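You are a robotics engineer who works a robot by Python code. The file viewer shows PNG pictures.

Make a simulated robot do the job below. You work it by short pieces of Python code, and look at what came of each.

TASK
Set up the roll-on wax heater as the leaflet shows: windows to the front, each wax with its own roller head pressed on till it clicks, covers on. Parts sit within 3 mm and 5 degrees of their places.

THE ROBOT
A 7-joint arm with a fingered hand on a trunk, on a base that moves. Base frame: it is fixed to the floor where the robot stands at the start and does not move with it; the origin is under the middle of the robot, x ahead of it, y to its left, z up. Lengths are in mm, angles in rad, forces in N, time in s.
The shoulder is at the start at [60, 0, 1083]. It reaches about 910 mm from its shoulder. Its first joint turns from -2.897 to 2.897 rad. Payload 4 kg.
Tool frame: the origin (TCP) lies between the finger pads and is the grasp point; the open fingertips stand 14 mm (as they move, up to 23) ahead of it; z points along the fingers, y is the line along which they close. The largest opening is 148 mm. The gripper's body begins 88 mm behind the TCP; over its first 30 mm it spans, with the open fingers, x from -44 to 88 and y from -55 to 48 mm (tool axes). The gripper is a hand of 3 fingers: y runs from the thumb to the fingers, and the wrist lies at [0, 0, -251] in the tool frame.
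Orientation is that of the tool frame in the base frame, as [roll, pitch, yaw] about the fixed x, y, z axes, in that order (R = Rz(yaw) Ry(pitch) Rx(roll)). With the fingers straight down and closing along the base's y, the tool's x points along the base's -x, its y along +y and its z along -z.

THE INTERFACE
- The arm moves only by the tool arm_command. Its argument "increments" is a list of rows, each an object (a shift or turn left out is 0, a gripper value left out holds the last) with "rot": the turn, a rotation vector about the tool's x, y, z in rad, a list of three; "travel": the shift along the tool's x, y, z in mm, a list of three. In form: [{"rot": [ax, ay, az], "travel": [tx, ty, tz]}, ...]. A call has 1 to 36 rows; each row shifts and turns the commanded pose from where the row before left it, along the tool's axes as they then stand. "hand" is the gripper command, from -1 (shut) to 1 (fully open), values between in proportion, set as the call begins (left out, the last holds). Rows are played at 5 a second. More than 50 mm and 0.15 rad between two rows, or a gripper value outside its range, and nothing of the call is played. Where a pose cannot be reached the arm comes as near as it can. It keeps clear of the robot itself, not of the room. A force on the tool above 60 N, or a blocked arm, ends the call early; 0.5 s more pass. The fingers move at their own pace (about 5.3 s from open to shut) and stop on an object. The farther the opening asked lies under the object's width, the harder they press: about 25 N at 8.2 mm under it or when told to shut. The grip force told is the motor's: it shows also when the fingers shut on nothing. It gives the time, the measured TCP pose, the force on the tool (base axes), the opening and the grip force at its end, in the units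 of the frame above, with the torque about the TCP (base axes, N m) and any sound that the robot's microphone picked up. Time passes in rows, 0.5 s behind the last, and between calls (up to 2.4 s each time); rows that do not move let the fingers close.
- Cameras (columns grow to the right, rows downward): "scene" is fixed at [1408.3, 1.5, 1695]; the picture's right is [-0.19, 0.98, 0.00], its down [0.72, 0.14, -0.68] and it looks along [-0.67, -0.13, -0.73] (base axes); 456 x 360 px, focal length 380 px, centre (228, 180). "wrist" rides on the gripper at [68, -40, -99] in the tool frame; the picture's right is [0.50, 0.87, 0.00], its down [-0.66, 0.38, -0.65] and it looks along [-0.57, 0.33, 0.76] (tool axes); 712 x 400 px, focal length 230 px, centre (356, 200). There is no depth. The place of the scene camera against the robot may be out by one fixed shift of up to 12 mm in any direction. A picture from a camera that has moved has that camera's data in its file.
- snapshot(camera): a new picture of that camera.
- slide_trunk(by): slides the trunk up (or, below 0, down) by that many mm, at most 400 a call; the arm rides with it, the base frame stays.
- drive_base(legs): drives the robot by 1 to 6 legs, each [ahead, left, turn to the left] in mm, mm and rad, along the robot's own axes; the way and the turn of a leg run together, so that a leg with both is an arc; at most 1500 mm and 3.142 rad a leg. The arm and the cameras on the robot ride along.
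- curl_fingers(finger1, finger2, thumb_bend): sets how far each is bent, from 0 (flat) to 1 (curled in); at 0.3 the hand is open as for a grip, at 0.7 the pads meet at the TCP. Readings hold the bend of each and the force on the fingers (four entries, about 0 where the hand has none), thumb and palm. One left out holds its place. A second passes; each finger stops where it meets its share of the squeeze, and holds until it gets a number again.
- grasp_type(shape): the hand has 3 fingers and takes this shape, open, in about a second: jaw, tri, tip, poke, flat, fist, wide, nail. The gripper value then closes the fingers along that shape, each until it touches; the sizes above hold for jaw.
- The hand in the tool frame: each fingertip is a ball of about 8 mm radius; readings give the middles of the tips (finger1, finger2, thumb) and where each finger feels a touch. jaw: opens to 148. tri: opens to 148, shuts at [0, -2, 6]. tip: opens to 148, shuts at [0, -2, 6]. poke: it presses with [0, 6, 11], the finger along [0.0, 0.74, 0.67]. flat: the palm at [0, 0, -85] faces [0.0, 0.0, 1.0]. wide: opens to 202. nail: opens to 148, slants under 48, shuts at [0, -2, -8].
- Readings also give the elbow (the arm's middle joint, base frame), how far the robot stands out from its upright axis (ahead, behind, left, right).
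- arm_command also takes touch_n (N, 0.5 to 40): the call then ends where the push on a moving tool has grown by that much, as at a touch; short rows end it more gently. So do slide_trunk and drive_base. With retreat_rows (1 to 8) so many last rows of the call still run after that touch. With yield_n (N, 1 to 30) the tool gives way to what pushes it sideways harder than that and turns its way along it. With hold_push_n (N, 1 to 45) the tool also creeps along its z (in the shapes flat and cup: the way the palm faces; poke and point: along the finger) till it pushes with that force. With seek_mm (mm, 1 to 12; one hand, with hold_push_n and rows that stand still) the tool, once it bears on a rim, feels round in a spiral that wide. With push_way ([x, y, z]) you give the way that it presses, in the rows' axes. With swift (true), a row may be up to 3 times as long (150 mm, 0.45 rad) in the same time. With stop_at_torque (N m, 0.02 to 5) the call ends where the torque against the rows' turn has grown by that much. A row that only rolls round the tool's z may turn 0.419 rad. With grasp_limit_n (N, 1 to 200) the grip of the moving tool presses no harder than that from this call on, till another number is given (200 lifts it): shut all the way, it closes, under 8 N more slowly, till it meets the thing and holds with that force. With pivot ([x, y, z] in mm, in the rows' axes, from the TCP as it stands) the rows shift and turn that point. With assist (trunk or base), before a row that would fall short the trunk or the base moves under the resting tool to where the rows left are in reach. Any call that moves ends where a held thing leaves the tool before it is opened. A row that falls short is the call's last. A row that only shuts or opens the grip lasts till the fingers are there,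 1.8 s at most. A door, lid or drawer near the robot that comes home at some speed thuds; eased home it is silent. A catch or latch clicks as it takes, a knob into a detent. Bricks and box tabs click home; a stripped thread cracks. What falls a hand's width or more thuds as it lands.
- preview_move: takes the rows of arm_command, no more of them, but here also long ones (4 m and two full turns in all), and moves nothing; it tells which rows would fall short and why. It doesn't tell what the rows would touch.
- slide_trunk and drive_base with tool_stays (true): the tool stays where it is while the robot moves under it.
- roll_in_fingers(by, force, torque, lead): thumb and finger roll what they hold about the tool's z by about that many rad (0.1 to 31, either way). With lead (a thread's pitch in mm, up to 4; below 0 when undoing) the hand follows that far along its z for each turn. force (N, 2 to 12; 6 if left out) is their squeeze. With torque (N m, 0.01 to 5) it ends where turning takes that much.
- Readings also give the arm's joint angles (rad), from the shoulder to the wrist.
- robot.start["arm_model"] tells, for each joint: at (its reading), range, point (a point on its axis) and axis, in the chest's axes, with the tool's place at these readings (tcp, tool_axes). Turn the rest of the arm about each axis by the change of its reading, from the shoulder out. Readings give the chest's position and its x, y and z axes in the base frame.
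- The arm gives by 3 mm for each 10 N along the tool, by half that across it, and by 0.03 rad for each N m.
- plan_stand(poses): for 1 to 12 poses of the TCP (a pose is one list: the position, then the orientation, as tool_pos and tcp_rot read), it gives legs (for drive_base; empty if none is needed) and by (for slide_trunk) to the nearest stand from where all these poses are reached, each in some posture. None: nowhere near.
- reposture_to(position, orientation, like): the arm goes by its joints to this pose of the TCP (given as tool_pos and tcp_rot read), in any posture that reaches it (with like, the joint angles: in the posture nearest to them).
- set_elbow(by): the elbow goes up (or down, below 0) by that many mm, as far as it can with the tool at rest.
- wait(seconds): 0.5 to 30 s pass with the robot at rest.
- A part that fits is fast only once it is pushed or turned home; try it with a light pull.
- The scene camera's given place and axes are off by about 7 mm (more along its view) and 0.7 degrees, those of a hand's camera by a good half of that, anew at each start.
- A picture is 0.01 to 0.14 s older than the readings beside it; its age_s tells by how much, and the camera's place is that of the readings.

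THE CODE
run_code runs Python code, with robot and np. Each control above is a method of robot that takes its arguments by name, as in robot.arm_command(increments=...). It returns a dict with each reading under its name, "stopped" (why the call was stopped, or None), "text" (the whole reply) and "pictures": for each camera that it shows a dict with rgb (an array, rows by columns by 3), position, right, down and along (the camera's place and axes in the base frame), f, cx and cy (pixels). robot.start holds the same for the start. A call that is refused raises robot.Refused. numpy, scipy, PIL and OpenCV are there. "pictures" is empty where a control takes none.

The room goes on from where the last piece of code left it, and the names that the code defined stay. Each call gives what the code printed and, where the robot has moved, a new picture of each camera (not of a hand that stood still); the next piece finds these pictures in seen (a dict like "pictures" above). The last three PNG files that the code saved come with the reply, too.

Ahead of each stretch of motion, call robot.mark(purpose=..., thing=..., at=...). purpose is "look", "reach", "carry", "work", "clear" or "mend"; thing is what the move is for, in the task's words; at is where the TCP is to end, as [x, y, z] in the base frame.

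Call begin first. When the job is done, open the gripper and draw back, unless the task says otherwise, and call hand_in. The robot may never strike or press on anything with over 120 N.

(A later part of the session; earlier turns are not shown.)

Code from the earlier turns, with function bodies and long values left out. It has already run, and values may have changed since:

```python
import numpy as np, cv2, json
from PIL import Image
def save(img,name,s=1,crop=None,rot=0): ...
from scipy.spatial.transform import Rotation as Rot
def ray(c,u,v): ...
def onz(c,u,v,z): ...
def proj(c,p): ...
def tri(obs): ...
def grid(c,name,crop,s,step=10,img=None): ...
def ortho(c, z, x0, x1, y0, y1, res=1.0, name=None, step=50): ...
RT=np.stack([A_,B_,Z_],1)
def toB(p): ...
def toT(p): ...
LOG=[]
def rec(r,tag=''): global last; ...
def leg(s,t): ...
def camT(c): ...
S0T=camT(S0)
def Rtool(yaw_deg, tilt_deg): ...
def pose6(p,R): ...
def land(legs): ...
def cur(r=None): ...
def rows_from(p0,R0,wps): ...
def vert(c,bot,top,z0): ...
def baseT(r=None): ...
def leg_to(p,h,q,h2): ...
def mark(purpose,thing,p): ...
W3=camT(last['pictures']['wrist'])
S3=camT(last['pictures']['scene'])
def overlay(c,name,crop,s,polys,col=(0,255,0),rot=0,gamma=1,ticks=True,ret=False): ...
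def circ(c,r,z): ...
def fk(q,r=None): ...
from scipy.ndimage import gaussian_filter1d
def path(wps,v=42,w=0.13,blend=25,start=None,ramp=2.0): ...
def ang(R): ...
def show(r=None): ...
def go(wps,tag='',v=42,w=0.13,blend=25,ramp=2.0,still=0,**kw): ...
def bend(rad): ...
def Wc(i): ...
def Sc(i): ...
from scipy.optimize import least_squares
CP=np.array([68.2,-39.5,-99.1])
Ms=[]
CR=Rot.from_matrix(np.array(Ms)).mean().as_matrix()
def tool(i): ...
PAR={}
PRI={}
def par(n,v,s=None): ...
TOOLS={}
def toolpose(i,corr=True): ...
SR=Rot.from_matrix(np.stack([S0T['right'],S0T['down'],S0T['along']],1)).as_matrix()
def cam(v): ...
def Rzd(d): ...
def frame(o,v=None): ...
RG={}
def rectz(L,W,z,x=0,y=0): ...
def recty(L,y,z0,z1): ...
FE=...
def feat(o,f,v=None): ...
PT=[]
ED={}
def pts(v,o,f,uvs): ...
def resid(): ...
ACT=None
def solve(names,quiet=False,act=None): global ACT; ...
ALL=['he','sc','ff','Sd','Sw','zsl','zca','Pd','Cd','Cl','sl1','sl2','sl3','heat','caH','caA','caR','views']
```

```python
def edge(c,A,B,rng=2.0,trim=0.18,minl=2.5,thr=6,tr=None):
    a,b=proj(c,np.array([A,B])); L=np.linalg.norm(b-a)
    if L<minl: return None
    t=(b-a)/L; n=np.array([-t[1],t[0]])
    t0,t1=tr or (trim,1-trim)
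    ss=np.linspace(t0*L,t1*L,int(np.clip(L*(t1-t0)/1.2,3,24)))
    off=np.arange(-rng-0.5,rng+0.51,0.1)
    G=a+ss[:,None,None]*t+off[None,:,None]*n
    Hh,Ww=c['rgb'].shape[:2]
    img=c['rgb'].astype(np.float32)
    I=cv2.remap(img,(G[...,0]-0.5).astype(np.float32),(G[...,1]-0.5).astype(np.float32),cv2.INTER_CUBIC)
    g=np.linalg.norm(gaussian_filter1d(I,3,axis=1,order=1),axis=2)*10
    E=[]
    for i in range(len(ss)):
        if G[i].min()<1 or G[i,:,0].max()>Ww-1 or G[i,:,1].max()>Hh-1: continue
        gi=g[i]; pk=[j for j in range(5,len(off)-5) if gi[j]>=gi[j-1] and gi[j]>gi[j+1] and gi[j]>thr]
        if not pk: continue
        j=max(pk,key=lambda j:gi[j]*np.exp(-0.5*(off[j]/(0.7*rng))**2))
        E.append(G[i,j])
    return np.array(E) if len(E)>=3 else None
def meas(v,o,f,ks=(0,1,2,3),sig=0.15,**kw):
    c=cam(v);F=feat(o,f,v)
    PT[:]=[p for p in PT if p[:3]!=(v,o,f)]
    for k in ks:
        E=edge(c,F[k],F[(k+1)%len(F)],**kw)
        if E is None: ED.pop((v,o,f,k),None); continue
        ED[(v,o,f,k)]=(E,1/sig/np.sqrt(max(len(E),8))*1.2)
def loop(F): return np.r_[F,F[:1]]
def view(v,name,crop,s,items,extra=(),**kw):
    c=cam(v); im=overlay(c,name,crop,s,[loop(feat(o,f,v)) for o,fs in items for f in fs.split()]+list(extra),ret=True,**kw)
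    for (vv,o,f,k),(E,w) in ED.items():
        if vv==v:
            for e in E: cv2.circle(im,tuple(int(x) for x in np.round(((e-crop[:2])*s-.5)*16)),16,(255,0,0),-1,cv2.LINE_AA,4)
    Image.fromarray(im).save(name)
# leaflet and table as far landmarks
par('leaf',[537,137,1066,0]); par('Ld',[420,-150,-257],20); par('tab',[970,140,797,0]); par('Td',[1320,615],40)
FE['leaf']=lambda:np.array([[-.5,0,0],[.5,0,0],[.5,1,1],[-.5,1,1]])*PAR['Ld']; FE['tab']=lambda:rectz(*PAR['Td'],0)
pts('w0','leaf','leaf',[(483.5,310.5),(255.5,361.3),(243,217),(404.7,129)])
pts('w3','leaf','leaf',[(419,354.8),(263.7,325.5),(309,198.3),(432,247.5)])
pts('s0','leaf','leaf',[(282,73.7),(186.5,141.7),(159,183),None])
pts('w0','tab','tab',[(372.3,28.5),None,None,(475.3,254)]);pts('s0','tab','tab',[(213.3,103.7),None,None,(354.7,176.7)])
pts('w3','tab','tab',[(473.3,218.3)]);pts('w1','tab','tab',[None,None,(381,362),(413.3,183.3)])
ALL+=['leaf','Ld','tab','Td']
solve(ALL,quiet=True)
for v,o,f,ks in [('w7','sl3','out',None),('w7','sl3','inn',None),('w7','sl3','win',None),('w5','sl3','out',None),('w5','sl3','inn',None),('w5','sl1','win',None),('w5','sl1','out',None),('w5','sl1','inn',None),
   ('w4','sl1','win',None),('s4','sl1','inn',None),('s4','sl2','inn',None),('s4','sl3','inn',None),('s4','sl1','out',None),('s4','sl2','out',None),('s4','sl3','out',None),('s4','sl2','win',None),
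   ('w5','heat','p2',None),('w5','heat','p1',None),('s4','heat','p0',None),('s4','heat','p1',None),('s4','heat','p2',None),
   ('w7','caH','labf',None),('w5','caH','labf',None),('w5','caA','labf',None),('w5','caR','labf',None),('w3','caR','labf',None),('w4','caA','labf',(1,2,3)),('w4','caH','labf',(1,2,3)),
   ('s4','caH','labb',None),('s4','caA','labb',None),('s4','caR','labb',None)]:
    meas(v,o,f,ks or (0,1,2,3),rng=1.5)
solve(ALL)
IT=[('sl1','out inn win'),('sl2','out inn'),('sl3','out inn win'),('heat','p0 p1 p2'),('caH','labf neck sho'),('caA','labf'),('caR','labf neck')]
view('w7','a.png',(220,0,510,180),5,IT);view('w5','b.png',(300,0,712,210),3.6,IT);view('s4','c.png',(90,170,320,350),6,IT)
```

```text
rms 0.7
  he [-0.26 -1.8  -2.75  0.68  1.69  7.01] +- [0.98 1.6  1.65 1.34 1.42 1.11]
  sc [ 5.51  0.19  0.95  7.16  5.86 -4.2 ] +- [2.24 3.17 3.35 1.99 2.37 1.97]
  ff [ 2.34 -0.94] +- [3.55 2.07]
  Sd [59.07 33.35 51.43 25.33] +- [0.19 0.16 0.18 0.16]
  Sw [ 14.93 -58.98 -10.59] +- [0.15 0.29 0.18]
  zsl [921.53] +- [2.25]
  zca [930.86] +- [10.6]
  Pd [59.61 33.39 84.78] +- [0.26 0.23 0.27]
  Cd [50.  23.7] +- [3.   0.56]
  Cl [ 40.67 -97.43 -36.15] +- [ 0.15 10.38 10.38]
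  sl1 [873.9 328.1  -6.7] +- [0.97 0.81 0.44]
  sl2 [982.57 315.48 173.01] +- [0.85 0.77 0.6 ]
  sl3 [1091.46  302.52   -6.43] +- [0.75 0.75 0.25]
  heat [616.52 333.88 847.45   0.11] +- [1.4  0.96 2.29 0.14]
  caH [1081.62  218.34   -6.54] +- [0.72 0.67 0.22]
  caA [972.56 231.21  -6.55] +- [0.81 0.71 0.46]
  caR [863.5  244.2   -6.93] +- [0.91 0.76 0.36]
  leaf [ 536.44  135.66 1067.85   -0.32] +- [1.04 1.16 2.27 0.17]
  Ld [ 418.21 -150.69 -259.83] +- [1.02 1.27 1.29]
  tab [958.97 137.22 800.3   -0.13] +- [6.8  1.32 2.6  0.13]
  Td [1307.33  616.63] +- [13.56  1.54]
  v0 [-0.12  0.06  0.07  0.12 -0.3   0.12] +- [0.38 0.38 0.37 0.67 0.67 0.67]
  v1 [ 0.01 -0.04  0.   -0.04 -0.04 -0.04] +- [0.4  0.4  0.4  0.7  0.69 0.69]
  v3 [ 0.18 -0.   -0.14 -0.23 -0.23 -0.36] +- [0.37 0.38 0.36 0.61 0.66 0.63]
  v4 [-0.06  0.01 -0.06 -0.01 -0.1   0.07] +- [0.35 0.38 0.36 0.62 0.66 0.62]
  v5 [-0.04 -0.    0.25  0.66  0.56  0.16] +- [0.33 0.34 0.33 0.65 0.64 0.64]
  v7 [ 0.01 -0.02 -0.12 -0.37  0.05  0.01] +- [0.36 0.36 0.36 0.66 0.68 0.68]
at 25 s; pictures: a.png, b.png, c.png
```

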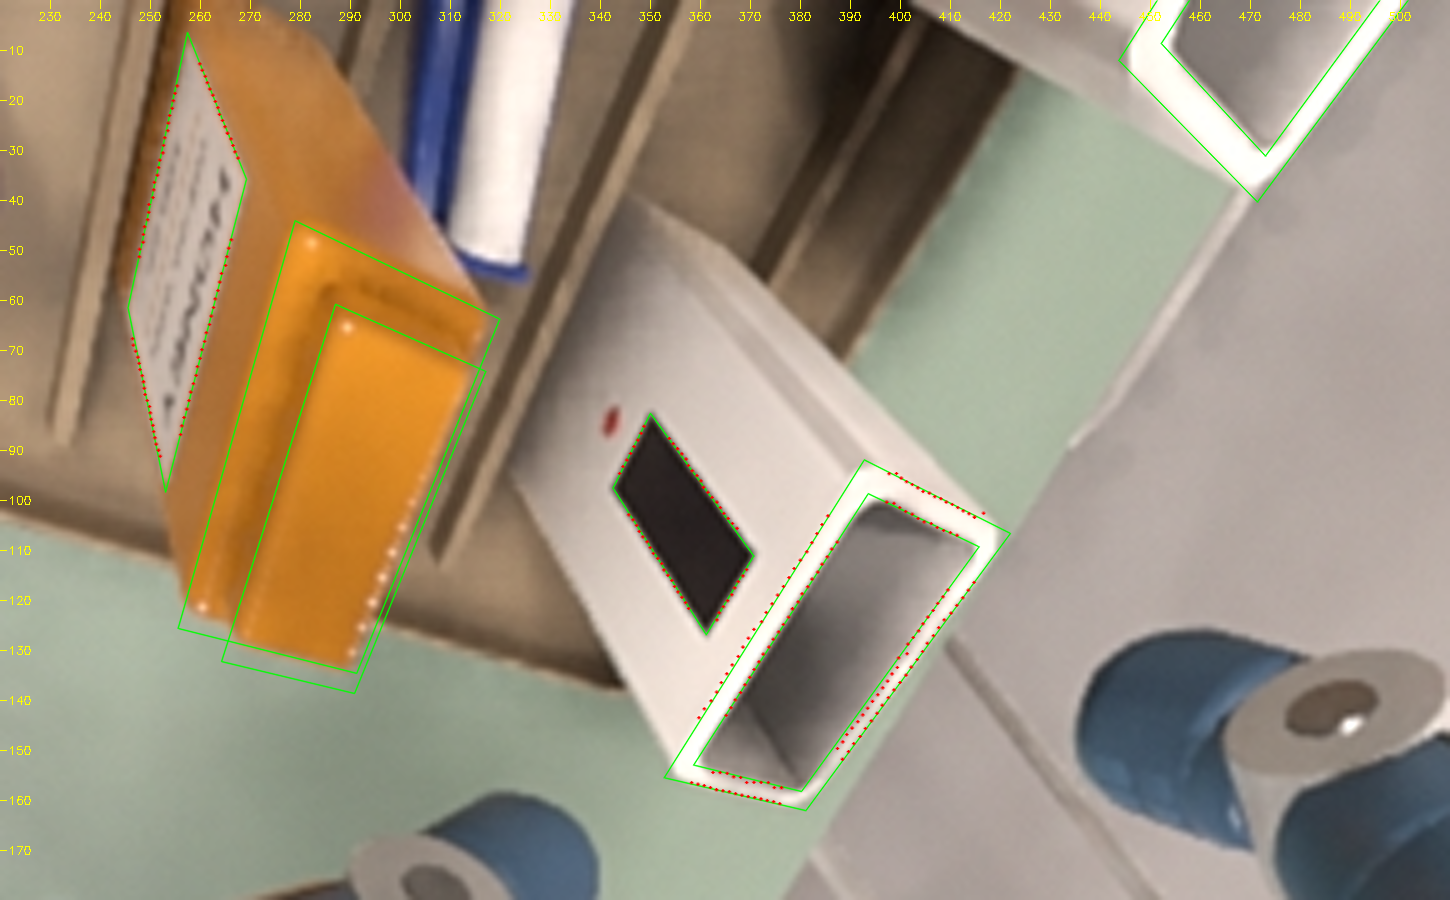

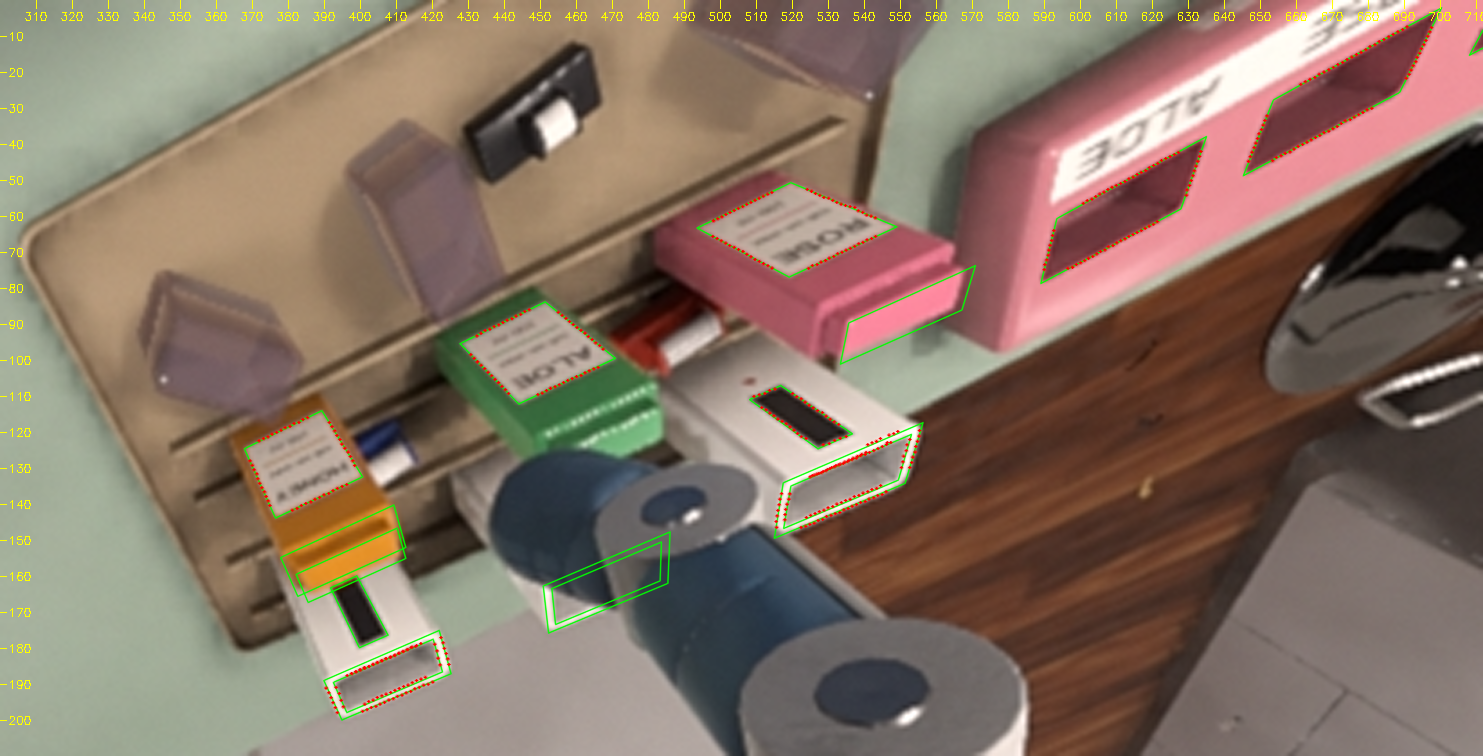

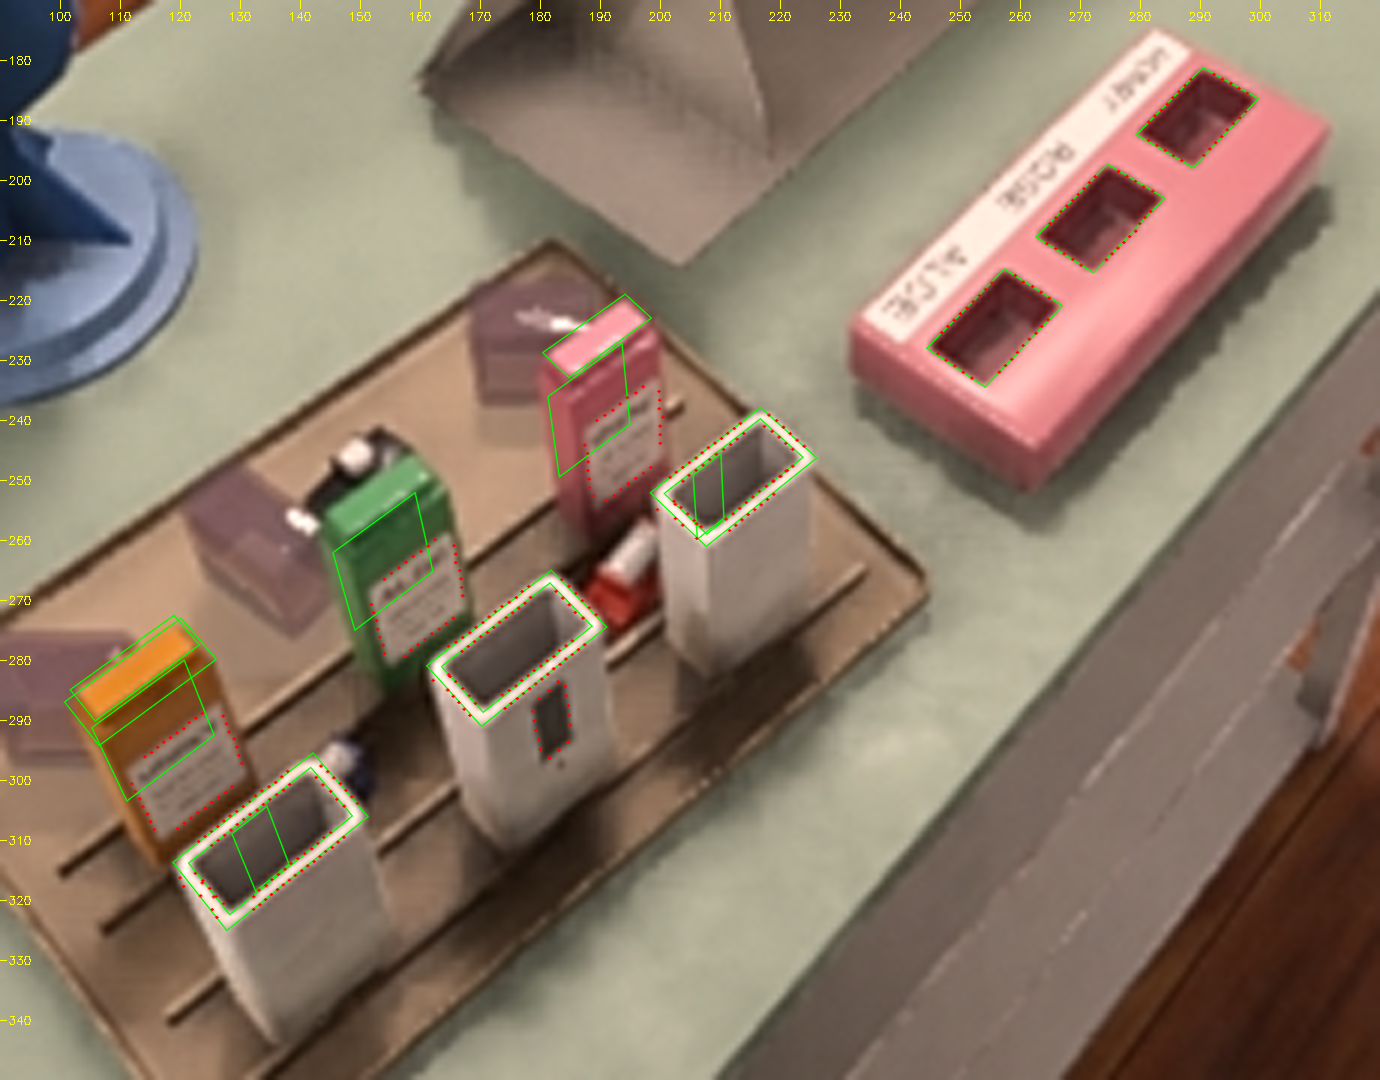

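```python
def sphere(c,p,rad):
    d=p-c['position'];D=np.linalg.norm(d);d/=D;u=np.cross(d,[0,0.1,1]);u/=np.linalg.norm(u);w=np.cross(d,u)
    t=np.linspace(0,2*np.pi,40)[:,None]; return p+rad*(np.cos(t)*u+np.sin(t)*w)
def tipsW(i):
    p,R=toolpose(i); return np.array(LOG[i]['fingertips'])@R.T+p
ims=[]
for i in (4,5,7):
    c=cam('w%d'%i); ims.append(overlay(c,'',(140,90,590,290),3,[sphere(c,t,8) for t in tipsW(i)],ret=True))
Image.fromarray(np.concatenate(ims,0)).save('a.png')
c=cam('s7');overlay(c,'b.png',(50,220,170,330),10,[sphere(c,t,8) for t in tipsW(7)]+[sphere(c,fk(LOG[7]['joint angles'])[0][5],40)])
J=fk(LOG[7]['joint angles'])[0]
overlay(c,'c.png',(0,10,170,330),4,[sphere(c,J[5],40),sphere(c,J[6],35),sphere(c,J[3],45),sphere(c,J[4],40),sphere(c,cam('w7')['position'],15)])
```

```text
at 25 s; pictures: a.png, b.png, c.png
```

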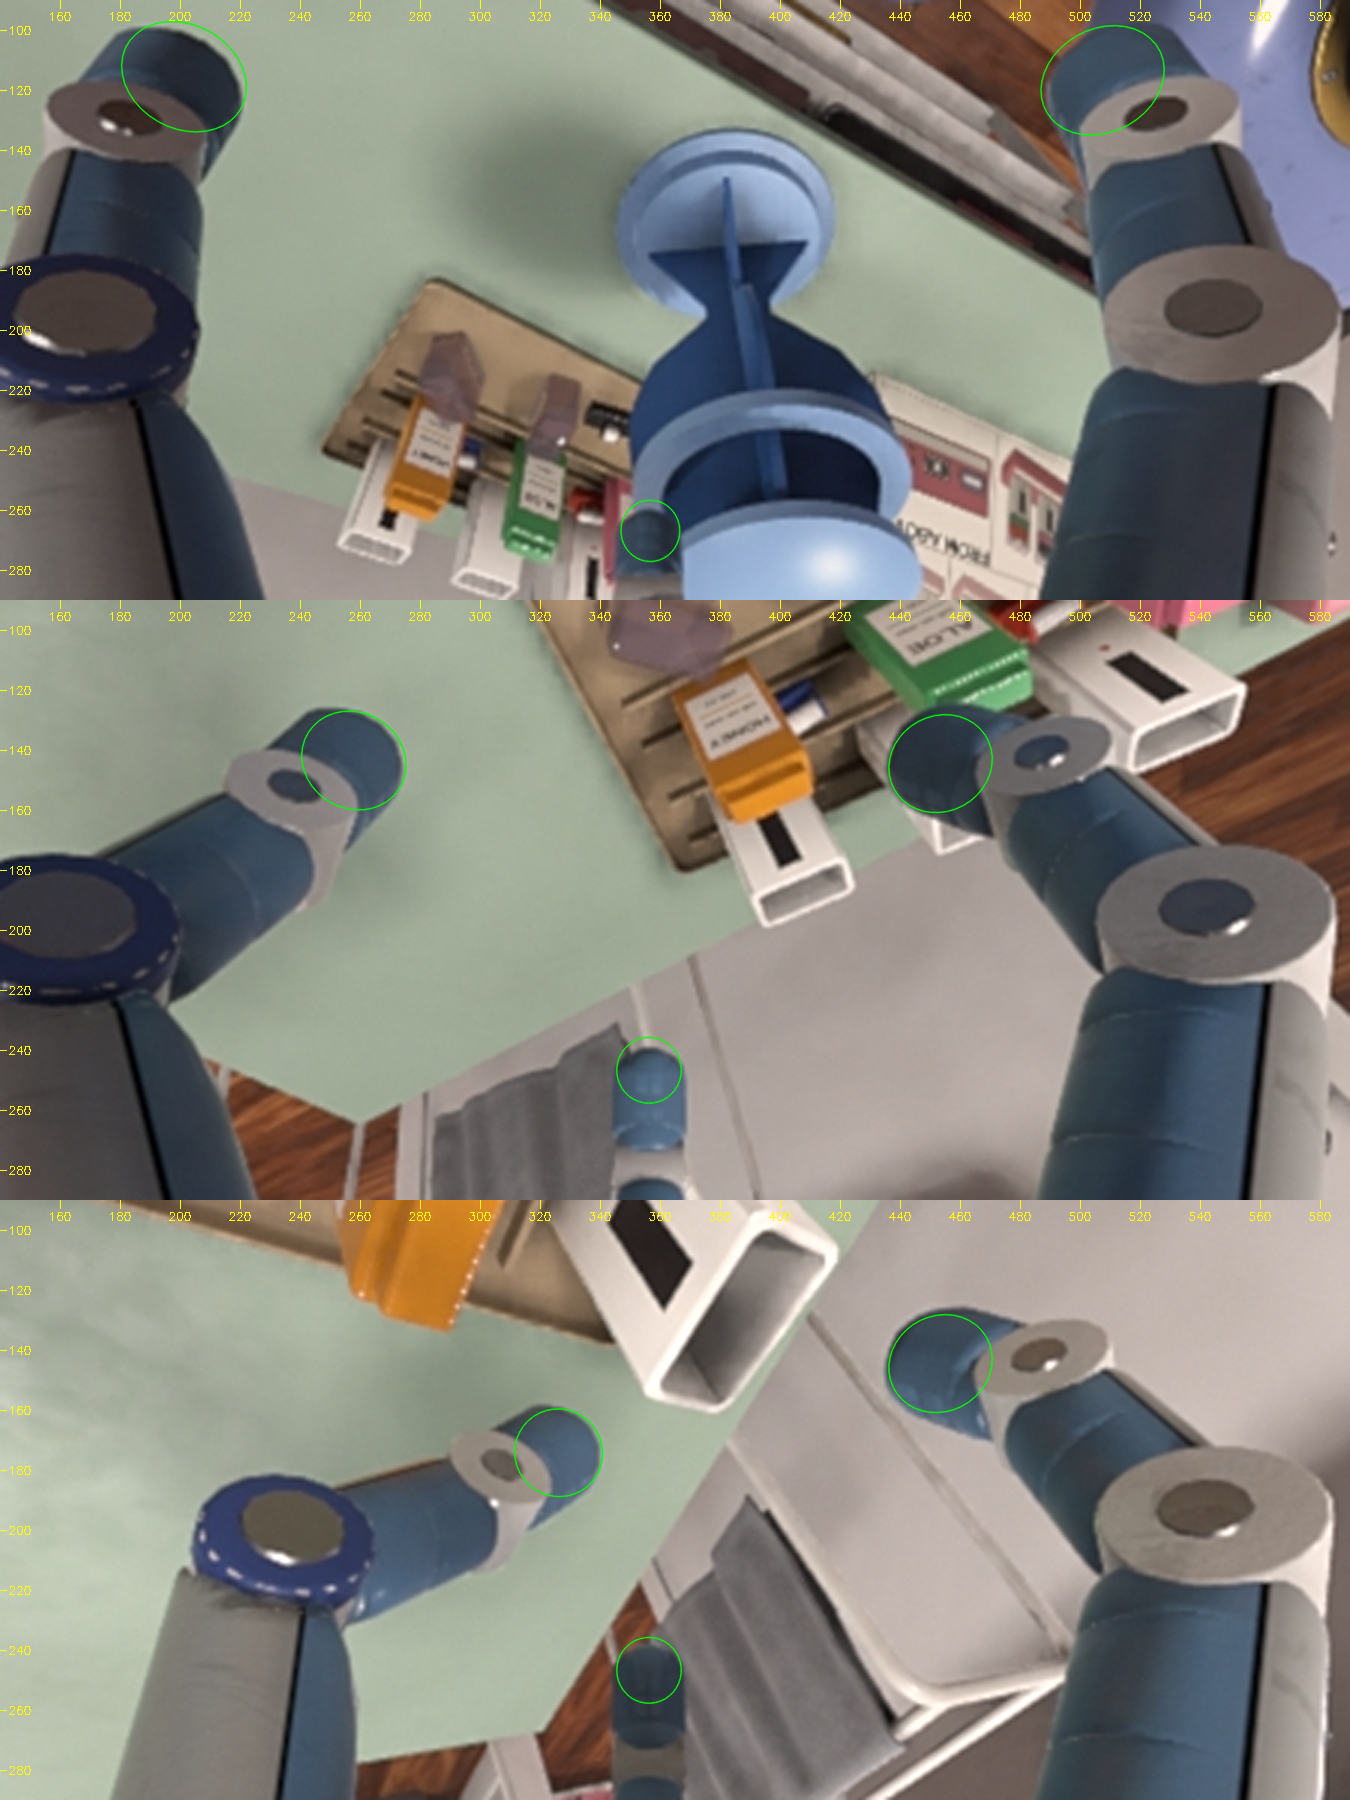

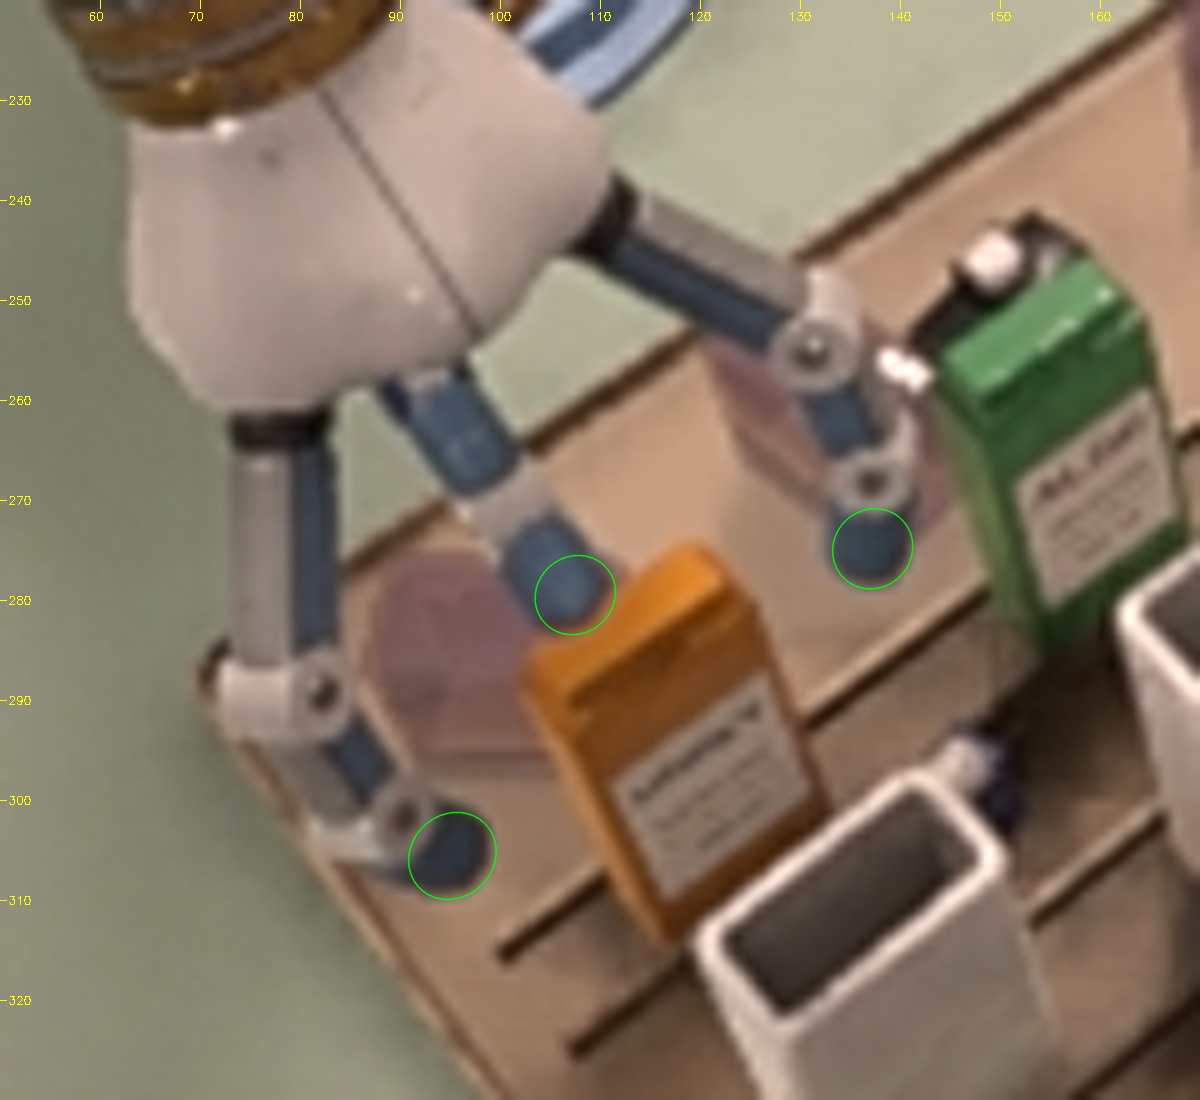

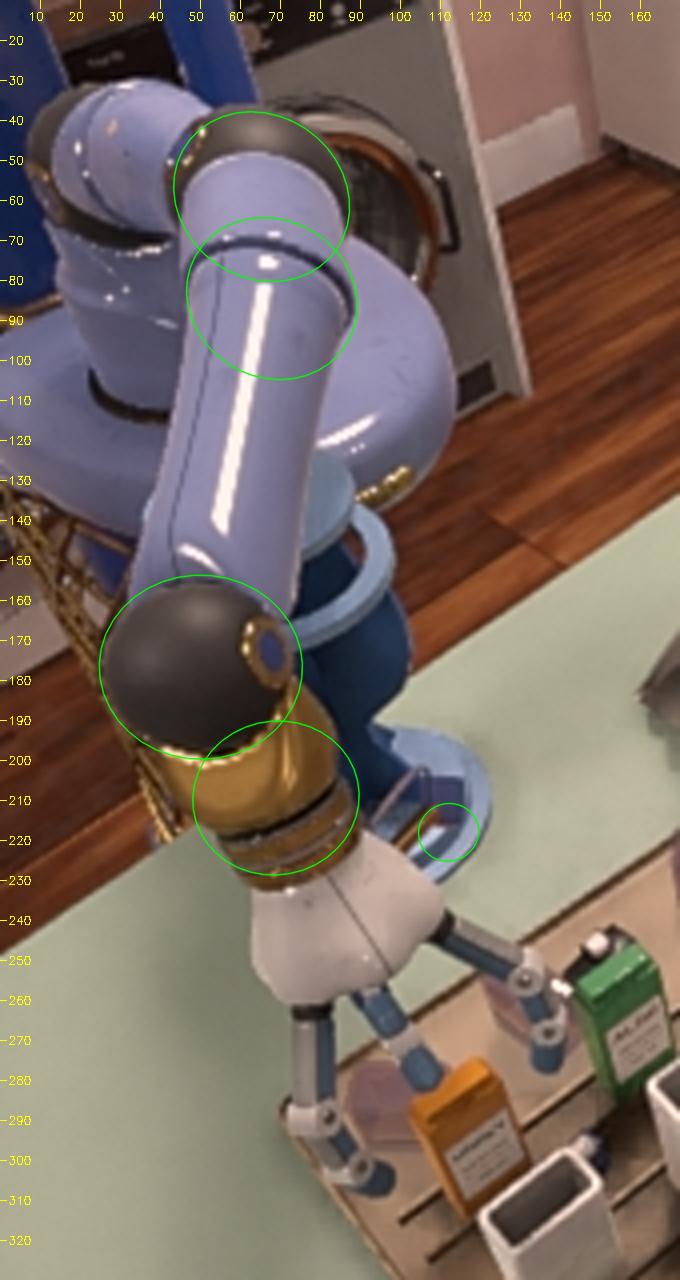

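```python
def camtool():
    d=PAR['he']; M=CR@cv2.Rodrigues(d[3:].copy())[0]
    return dict(position=CP+CR@d[:3]*0.5,right=M[:,0],down=M[:,1],along=M[:,2],f=229.8,cx=356.,cy=200.)
ct=camtool()
def thumbpt(u,v,x):
    o,d=ray(ct,u,v); return (o+d*(x-o[0])/d[0])[1:]
for nm,k,dj,tp in [('82',(168,193.5),(183,129),(-82.7,6.4)),('56',(161,193),(238,152),(-56.4,5.6)),('19',(237.5,198),(307.5,178),(-19.2,5))]:
    K=thumbpt(*k,10);D=thumbpt(*dj,9);print(nm,K,D,tp,np.linalg.norm(K-D),np.linalg.norm(D-tp))
print(thumbpt(204,202,9)-thumbpt(264,204,9),thumbpt(290,172,8)-thumbpt(324,184,8))
```

```text
82 [-64.86 -50.83] [-76.58 -20.32] (-82.7, 6.4) 32.68383381685118 27.409142171604035
56 [-66.19 -51.42] [-57.67 -20.08] (-56.4, 5.6) 32.48298751021545 25.7083561332045
19 [-49.31 -43.68] [-29.45 -17.69] (-19.2, 5) 32.70545267983569 24.89701282183856
[-15.33  -7.57] [-15.68  -1.81]
at 25 s; pictures: none, as the robot has not moved
```

```python
TILT=36
def Rg(yaw,tilt=None): return Rzd(yaw)@Rot.from_euler('x',TILT if tilt is None else tilt,degrees=True).as_matrix()@Rzd(-60)@Rtool(0,0)
FD=np.array([[np.cos(np.pi/6),.5,0],[-np.cos(np.pi/6),.5,0],[0,-1,0]])
def rad(L): return (L/2+8)/np.cos(np.pi/6)
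def poff(L): return rad(L)*(FD[1]+FD[2])/2+[0,0,6]
def G(c,yaw,L,tilt=None):
    R=Rg(yaw,tilt); return np.array(c,float)-R@poff(L),R
def ang(R): return Rot.from_matrix(R@Rg(0,0).T).as_euler('ZYX',degrees=True)[[0,2,1]]
def iksim(out,r=None,q=None):
    r=r or last; q=np.array(r['joint angles'] if q is None else q,float); res=[]
    for p,R in out:
        for it in range(8):
            P_,R_=fk(q,r); e=np.r_[(p-P_[-1])/300,Rot.from_matrix(R@R_.T).as_rotvec()]
            if np.linalg.norm(e)<1e-3: break
            J=np.zeros((6,7))
            for k in range(7):
                dq=q.copy();dq[k]+=1e-4;P2,R2=fk(dq,r); J[:,k]=np.r_[(P2[-1]-P_[-1])/300,Rot.from_matrix(R2@np.linalg.inv(R_)).as_rotvec()]/1e-4
            q=q+J.T@np.linalg.solve(J@J.T+1e-5*np.eye(6),e)
        res.append((q.copy(),)+fk(q,r))
    return res
def clear(P_,R_):
    caps=[(P_[1],P_[3],55),(P_[3],P_[4],45),(P_[4],P_[5],40),(P_[5],P_[6],39),(P_[6],P_[7]-R_[:,2]*110,48),(P_[6],P_[7]+R_@CP,22)]+[(P_[7]+R_@(d*66+[0,0,-50]),P_[7]+R_@(d*50+[0,0,6]),10) for d in FD]
    db=dl=1e9
    for A,B,rr in caps:
        X=A+np.linspace(0,1,25)[:,None]*(B-A)
        h=np.maximum(np.hypot(X[:,0]-955,X[:,1]+73)-65,0); z=np.maximum(X[:,2]-1115,0); db=min(db,(np.hypot(h,z)-rr).min())
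        dd=np.maximum(np.abs(X[:,0]-536.5)-210,0); t=np.clip(((X[:,1]-136)*-150+(X[:,2]-1069)*-260)/(150**2+260**2),0,1)
        dl=min(dl,(np.sqrt(dd**2+(X[:,1]-136+150*t)**2+(X[:,2]-1069+260*t)**2)-rr).min())
    return db,dl
def check(wps,r=None,q=None,start=None,**kw):
    st,out=path(wps,start=start,**kw); res=iksim(out,r,q); cl=np.array([clear(P_,R_) for q,P_,R_ in res])
    print('rows',len(out),'clear blue/leaf',cl.min(0).round(),'max reach',round(max(np.linalg.norm(P_[5]-P_[1]) for q,P_,R_ in res)),'end elbow',res[-1][1][3].round(),'q',res[-1][0])
    return res
SL=58.5
c=np.r_[PAR['sl3'][:2],PAR['zsl']-15]
wp=[G(c+[0,-8,40],-6.6,SL),G(c,-6.6,SL)]
res=check(wp)
```

```text
rows 12 clear blue/leaf [ 29. 211.] max reach 635 end elbow [ 885.  -83. 1201.] q [ 0.11  1.34 -0.88  0.81  1.4   0.8   0.16]
at 25 s; pictures: none, as the robot has not moved
```

```python
def cur(r=None):
    if r is None:
        i=len(LOG)-1
        return toolpose(i,False)
    return toT(r['tool_pos']), RT.T@Rot.from_euler('xyz',r['tcp_rot']).as_matrix()
def radii(r=None): 
    T=np.array((r or last)['fingertips']); return np.c_[(T*FD).sum(1),T[:,2]].round(1).tolist()
PL=SL
def show(r=None):
    r=last; p,R=cur()
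    print('#%d'%(len(LOG)-1),'stop:',r['stopped'],'pinch',p+R@poff(PL),'ang',ang(R),'F',toT(r['contact_force']),'M',toT(r['ft_torque']),'elbow',toT(r['elbow']).round(),'chest z',r['chest position'][2],'clear',np.round(clear(*fk(r['joint angles']))))
    print('   r,z',radii(),'ff',r['finger forces'],'grip',r['grip_force'],'q',r['joint angles'])
    ex={k:r[k] for k in r if k not in robot.start and k!='tag' and not k.startswith('joints allow')}
    if ex: print('   ',ex)
def curl(tag='curl',f1=None,f2=None,th=None):
    kw={k:bend(v) for k,v in dict(finger1=f1,finger2=f2,thumb_bend=th).items() if v is not None}
    r=robot.curl_fingers(**kw); rec(r,tag); show(); return r
curl(th=55)
r=go([G(c+[0,-8,40],-6.6,SL)],'in3')
```

```text
#8 stop: None pinch [1114.67  238.49  977.51] ang [ 50.79  12.26 -20.74] F [ 0.02 -0.45  0.4 ] M [-0.03 -0.03  0.03] elbow [ 872.  -93. 1261.] chest z 1147.6 clear [ 84. 254.]
   r,z [[56.1, 5.5], [55.9, 6.6], [54.8, 5.7]] ff [0.1, 0.0, 0.1, 0.0, 0.1, 0.1] grip 0.1 q [0.068, 1.161, -0.923, 0.948, 1.143, 1.037, -0.791]
    {'mean force': [0.03, 0.13, 0.04]}
#9 stop: None pinch [1091.88  294.85  946.54] ang [-6.53 36.    0.11] F [0.54 1.09 0.7 ] M [ 0.02  0.   -0.01] elbow [ 878.  -91. 1229.] chest z 1147.5 clear [ 54. 227.]
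   r,z [[56.1, 5.5], [55.9, 6.6], [55.7, 6.8]] ff [0.0, 0.0, 0.0, 0.0, 0.1, 0.0] grip 0.2 q [0.086, 1.262, -0.899, 0.874, 1.377, 0.846, 0.155]
at 28 s; pictures: scene, wrist
```

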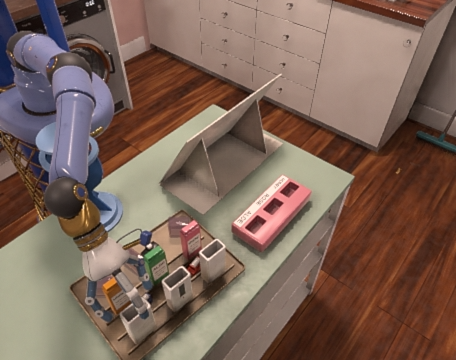

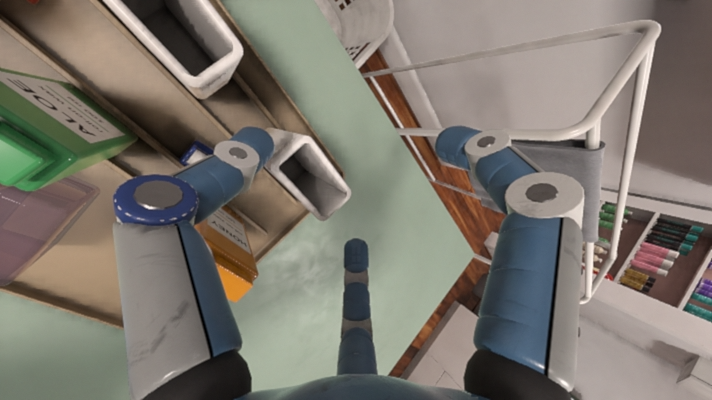

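```python
for o in ('sl3','sl2'):
    meas('w9',o,'inn',rng=3);meas('w9',o,'out',rng=3)
solve(ALL)
IT=[('sl1','out inn'),('sl2','out inn'),('sl3','out inn'),('heat','p0 p1 p2'),('caA','labb')]
view('w9','a.png',(90,0,380,240),5,IT)
```

```text
rms 0.9
  he [-0.33 -2.18 -2.77  1.29  2.28  6.26] +- [0.59 0.94 1.42 1.17 1.23 1.  ]
  sc [ 4.49 -0.95  0.9   6.24  6.3  -4.65] +- [2.07 3.04 2.96 1.94 2.28 1.89]
  ff [ 1.44 -0.55] +- [3.53 1.66]
  Sd [59.16 33.01 51.09 25.52] +- [0.16 0.11 0.15 0.09]
  Sw [ 14.94 -59.16 -10.75] +- [0.15 0.27 0.17]
  zsl [921.08] +- [1.59]
  zca [930.41] +- [10.49]
  Pd [59.69 33.41 84.87] +- [0.25 0.22 0.26]
  Cd [50.   23.87] +- [3.   0.52]
  Cl [ 40.66 -97.47 -36.14] +- [ 0.15 10.38 10.38]
  sl1 [873.4  327.76  -6.81] +- [0.69 0.72 0.44]
  sl2 [981.98 315.56 173.02] +- [0.57 0.69 0.25]
  sl3 [1091.03  302.08   -6.33] +- [0.47 0.65 0.18]
  heat [615.61 333.71 846.71   0.1 ] +- [1.19 0.86 1.64 0.13]
  caH [1081.27  218.14   -6.44] +- [0.45 0.61 0.21]
  caA [972.15 230.98  -6.46] +- [0.52 0.64 0.45]
  caR [863.03 243.95  -6.85] +- [0.63 0.69 0.35]
  leaf [ 535.98  135.44 1067.3    -0.28] +- [0.8  1.11 1.65 0.17]
  Ld [ 418.22 -150.69 -259.95] +- [1.02 1.27 1.29]
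  tab [956.92 137.53 799.6   -0.09] +- [6.69 1.3  2.   0.13]
  Td [1304.15  617.17] +- [13.3   1.49]
  v0 [-0.12  0.04  0.08  0.14 -0.3   0.1 ] +- [0.38 0.38 0.37 0.67 0.67 0.67]
  v1 [ 0.   -0.05 -0.01 -0.05 -0.02 -0.05] +- [0.4  0.4  0.4  0.7  0.69 0.69]
  v3 [ 0.14  0.05 -0.07 -0.08 -0.16 -0.32] +- [0.37 0.38 0.36 0.6  0.66 0.63]
  v4 [-0.13  0.07  0.05  0.23  0.04  0.09] +- [0.35 0.37 0.36 0.61 0.66 0.61]
  v5 [-0.07  0.01  0.21  0.7   0.83 -0.27] +- [0.32 0.33 0.33 0.65 0.63 0.62]
  v7 [ 0.03 -0.25 -0.42 -0.43  0.18 -0.11] +- [0.33 0.3  0.3  0.65 0.68 0.68]
  v9 [ 0.15  0.13  0.16  0.02 -0.06  0.71] +- [0.36 0.36 0.34 0.7  0.69 0.66]
at 28 s; pictures: a.png
```

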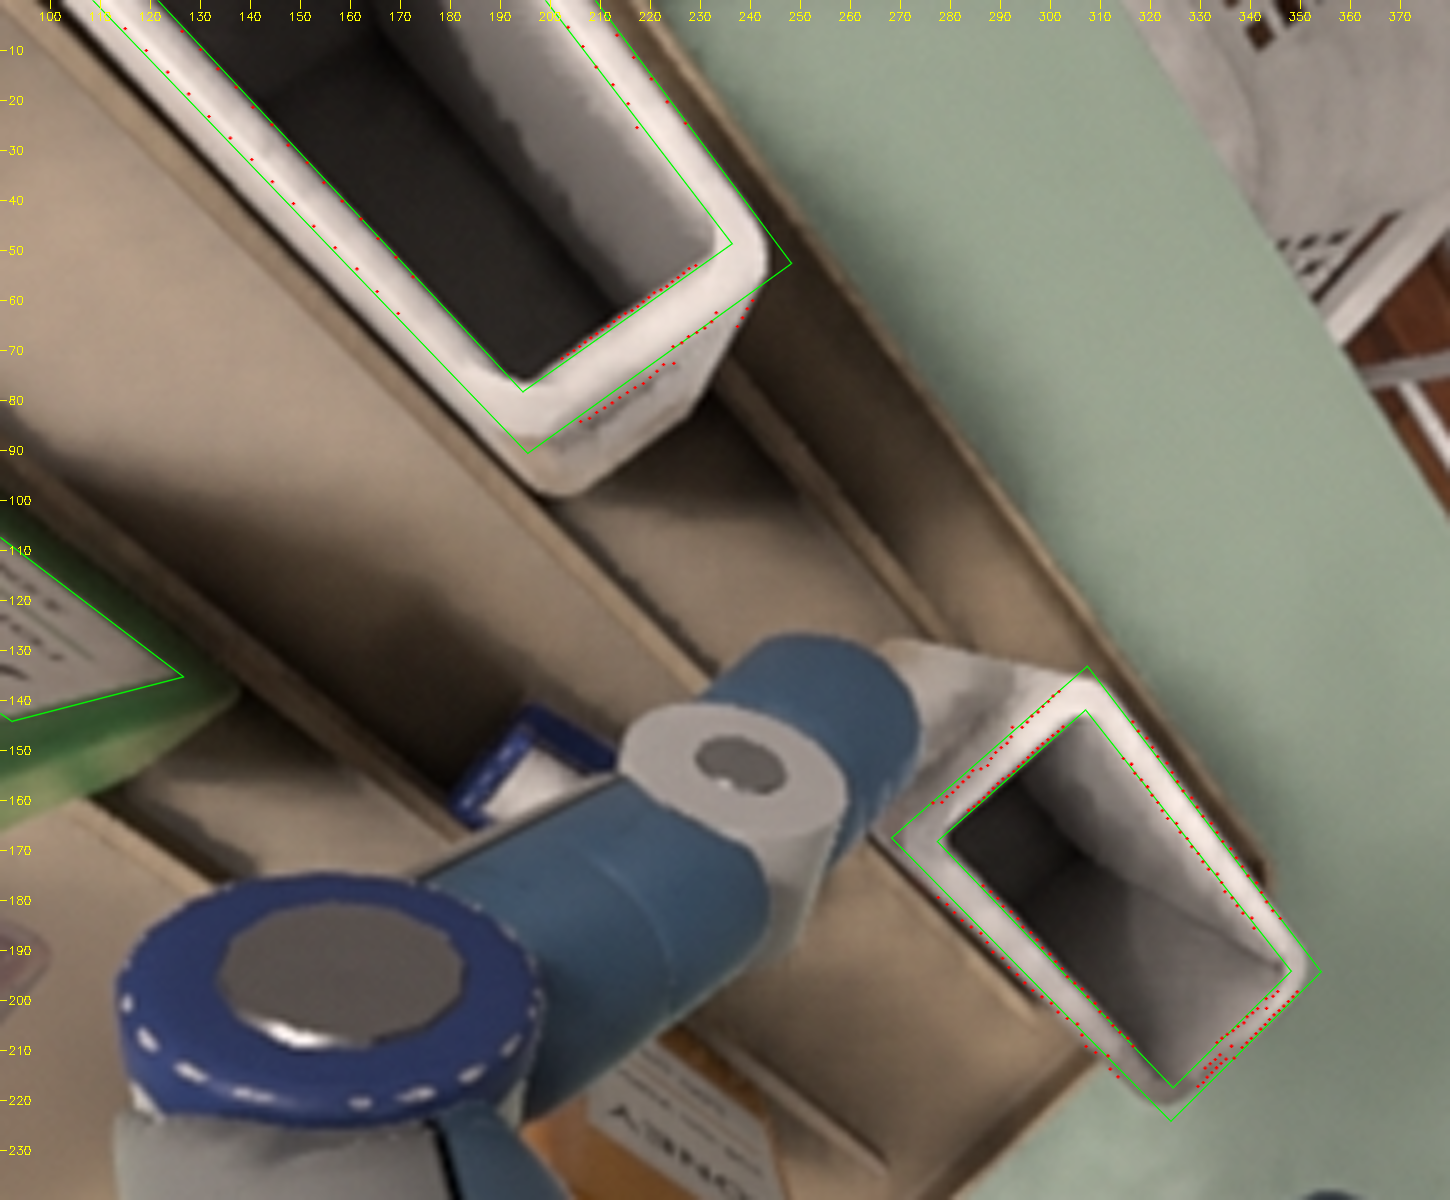

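```python
ED.pop(('w9','sl2','out',2),None);ED.pop(('w9','sl2','out',3),None)
c=np.r_[PAR['sl3'][:2],PAR['zsl']-15]
r=go([G(c,-6.5,SL)],'down',v=20)
curl('grip',f2=37,th=37)
```

```text
#10 stop: None pinch [1089.52  302.43  905.83] ang [-6.47 35.98  0.04] F [ 0.06 -0.31  0.8 ] M [ 0.01 -0.    0.02] elbow [ 886.  -84. 1204.] chest z 1147.5 clear [ 30. 211.]
   r,z [[56.1, 5.5], [55.9, 6.6], [55.7, 6.8]] ff [0.0, 0.0, 0.0, 0.0, 0.0, 0.0] grip 0.0 q [0.108, 1.337, -0.86, 0.819, 1.388, 0.794, 0.154]
#11 stop: None pinch [1090.05  302.41  905.55] ang [-6.48 35.99  0.04] F [ 0.11 -0.62 -0.6 ] M [ 0.01 -0.02  0.  ] elbow [ 886.  -84. 1204.] chest z 1147.5 clear [ 30. 211.]
   r,z [[56.1, 5.5], [42.8, 7.9], [38.0, 6.2]] ff [0.1, 12.7, 0.0, 0.1, 12.5, 0.0] grip 12.4 q [0.11, 1.337, -0.86, 0.819, 1.389, 0.794, 0.152]
    {'mean force': [-0.14, 0.12, -0.07], 'touch': [None, [-33.3, 17.6, 6.9], [-3.2, -33.2, 5.9]]}
at 31 s; pictures: scene, wrist
```

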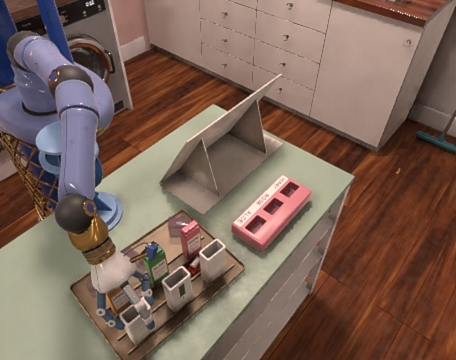

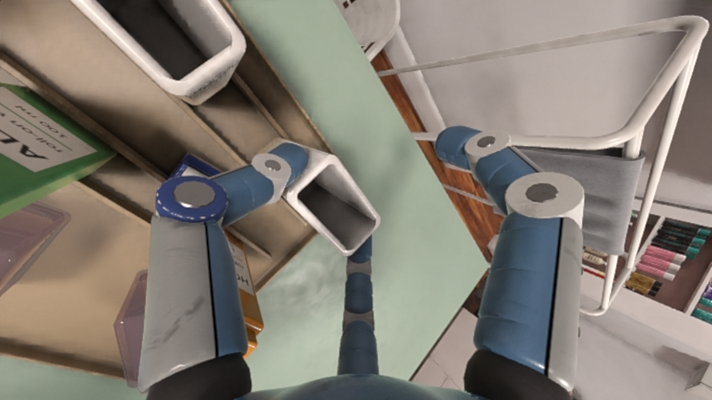

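```python
print(last['fingertips'])
RG0=Rg(0).T     # part axes in the tool frame
def held(name,i,top,L,sig=(4,4,3,6,4,6)):
    RG[name]=RG0; par(name,np.r_[RG0.T@poff(L)+[0,0,top],0,0,0],sig)
def hshow(name,v):
    p,R=frame(name,v); print(name,'rel',PAR[name]-PRI[name][0],'world top',p,'ypr',Rot.from_matrix(R).as_euler('ZYX',degrees=True)[[0,2,1]])
SH=118
FE['bot']=lambda:rectz(*PAR['Sd'][:2],-SH)
FE['end']=lambda:np.array([[-1,1,0],[-1,1,-1],[-1,-1,-1],[-1,-1,0]])*[PAR['Sd'][0]/2,PAR['Sd'][1]/2,SH]
FE['iend']=lambda:np.array([[1,1,0],[1,1,-1],[1,-1,-1],[1,-1,0]])*[PAR['Sd'][2]/2,PAR['Sd'][3]/2,100]
held('H3',11,15,SL)
view('w10','a.png',(230,110,400,280),7,[('sl3','inn out end iend')])
view('w11','b.png',(230,110,400,280),7,[('sl3','inn out end iend')])
view('s11','c.png',(95,270,180,355),12,[('sl3','inn out bot')])
```

```text
[[48.1, 28.8, 5.5], [-35.9, 23.5, 7.9], [0.8, -38.0, 6.2]]
at 31 s; pictures: a.png, b.png, c.png
```

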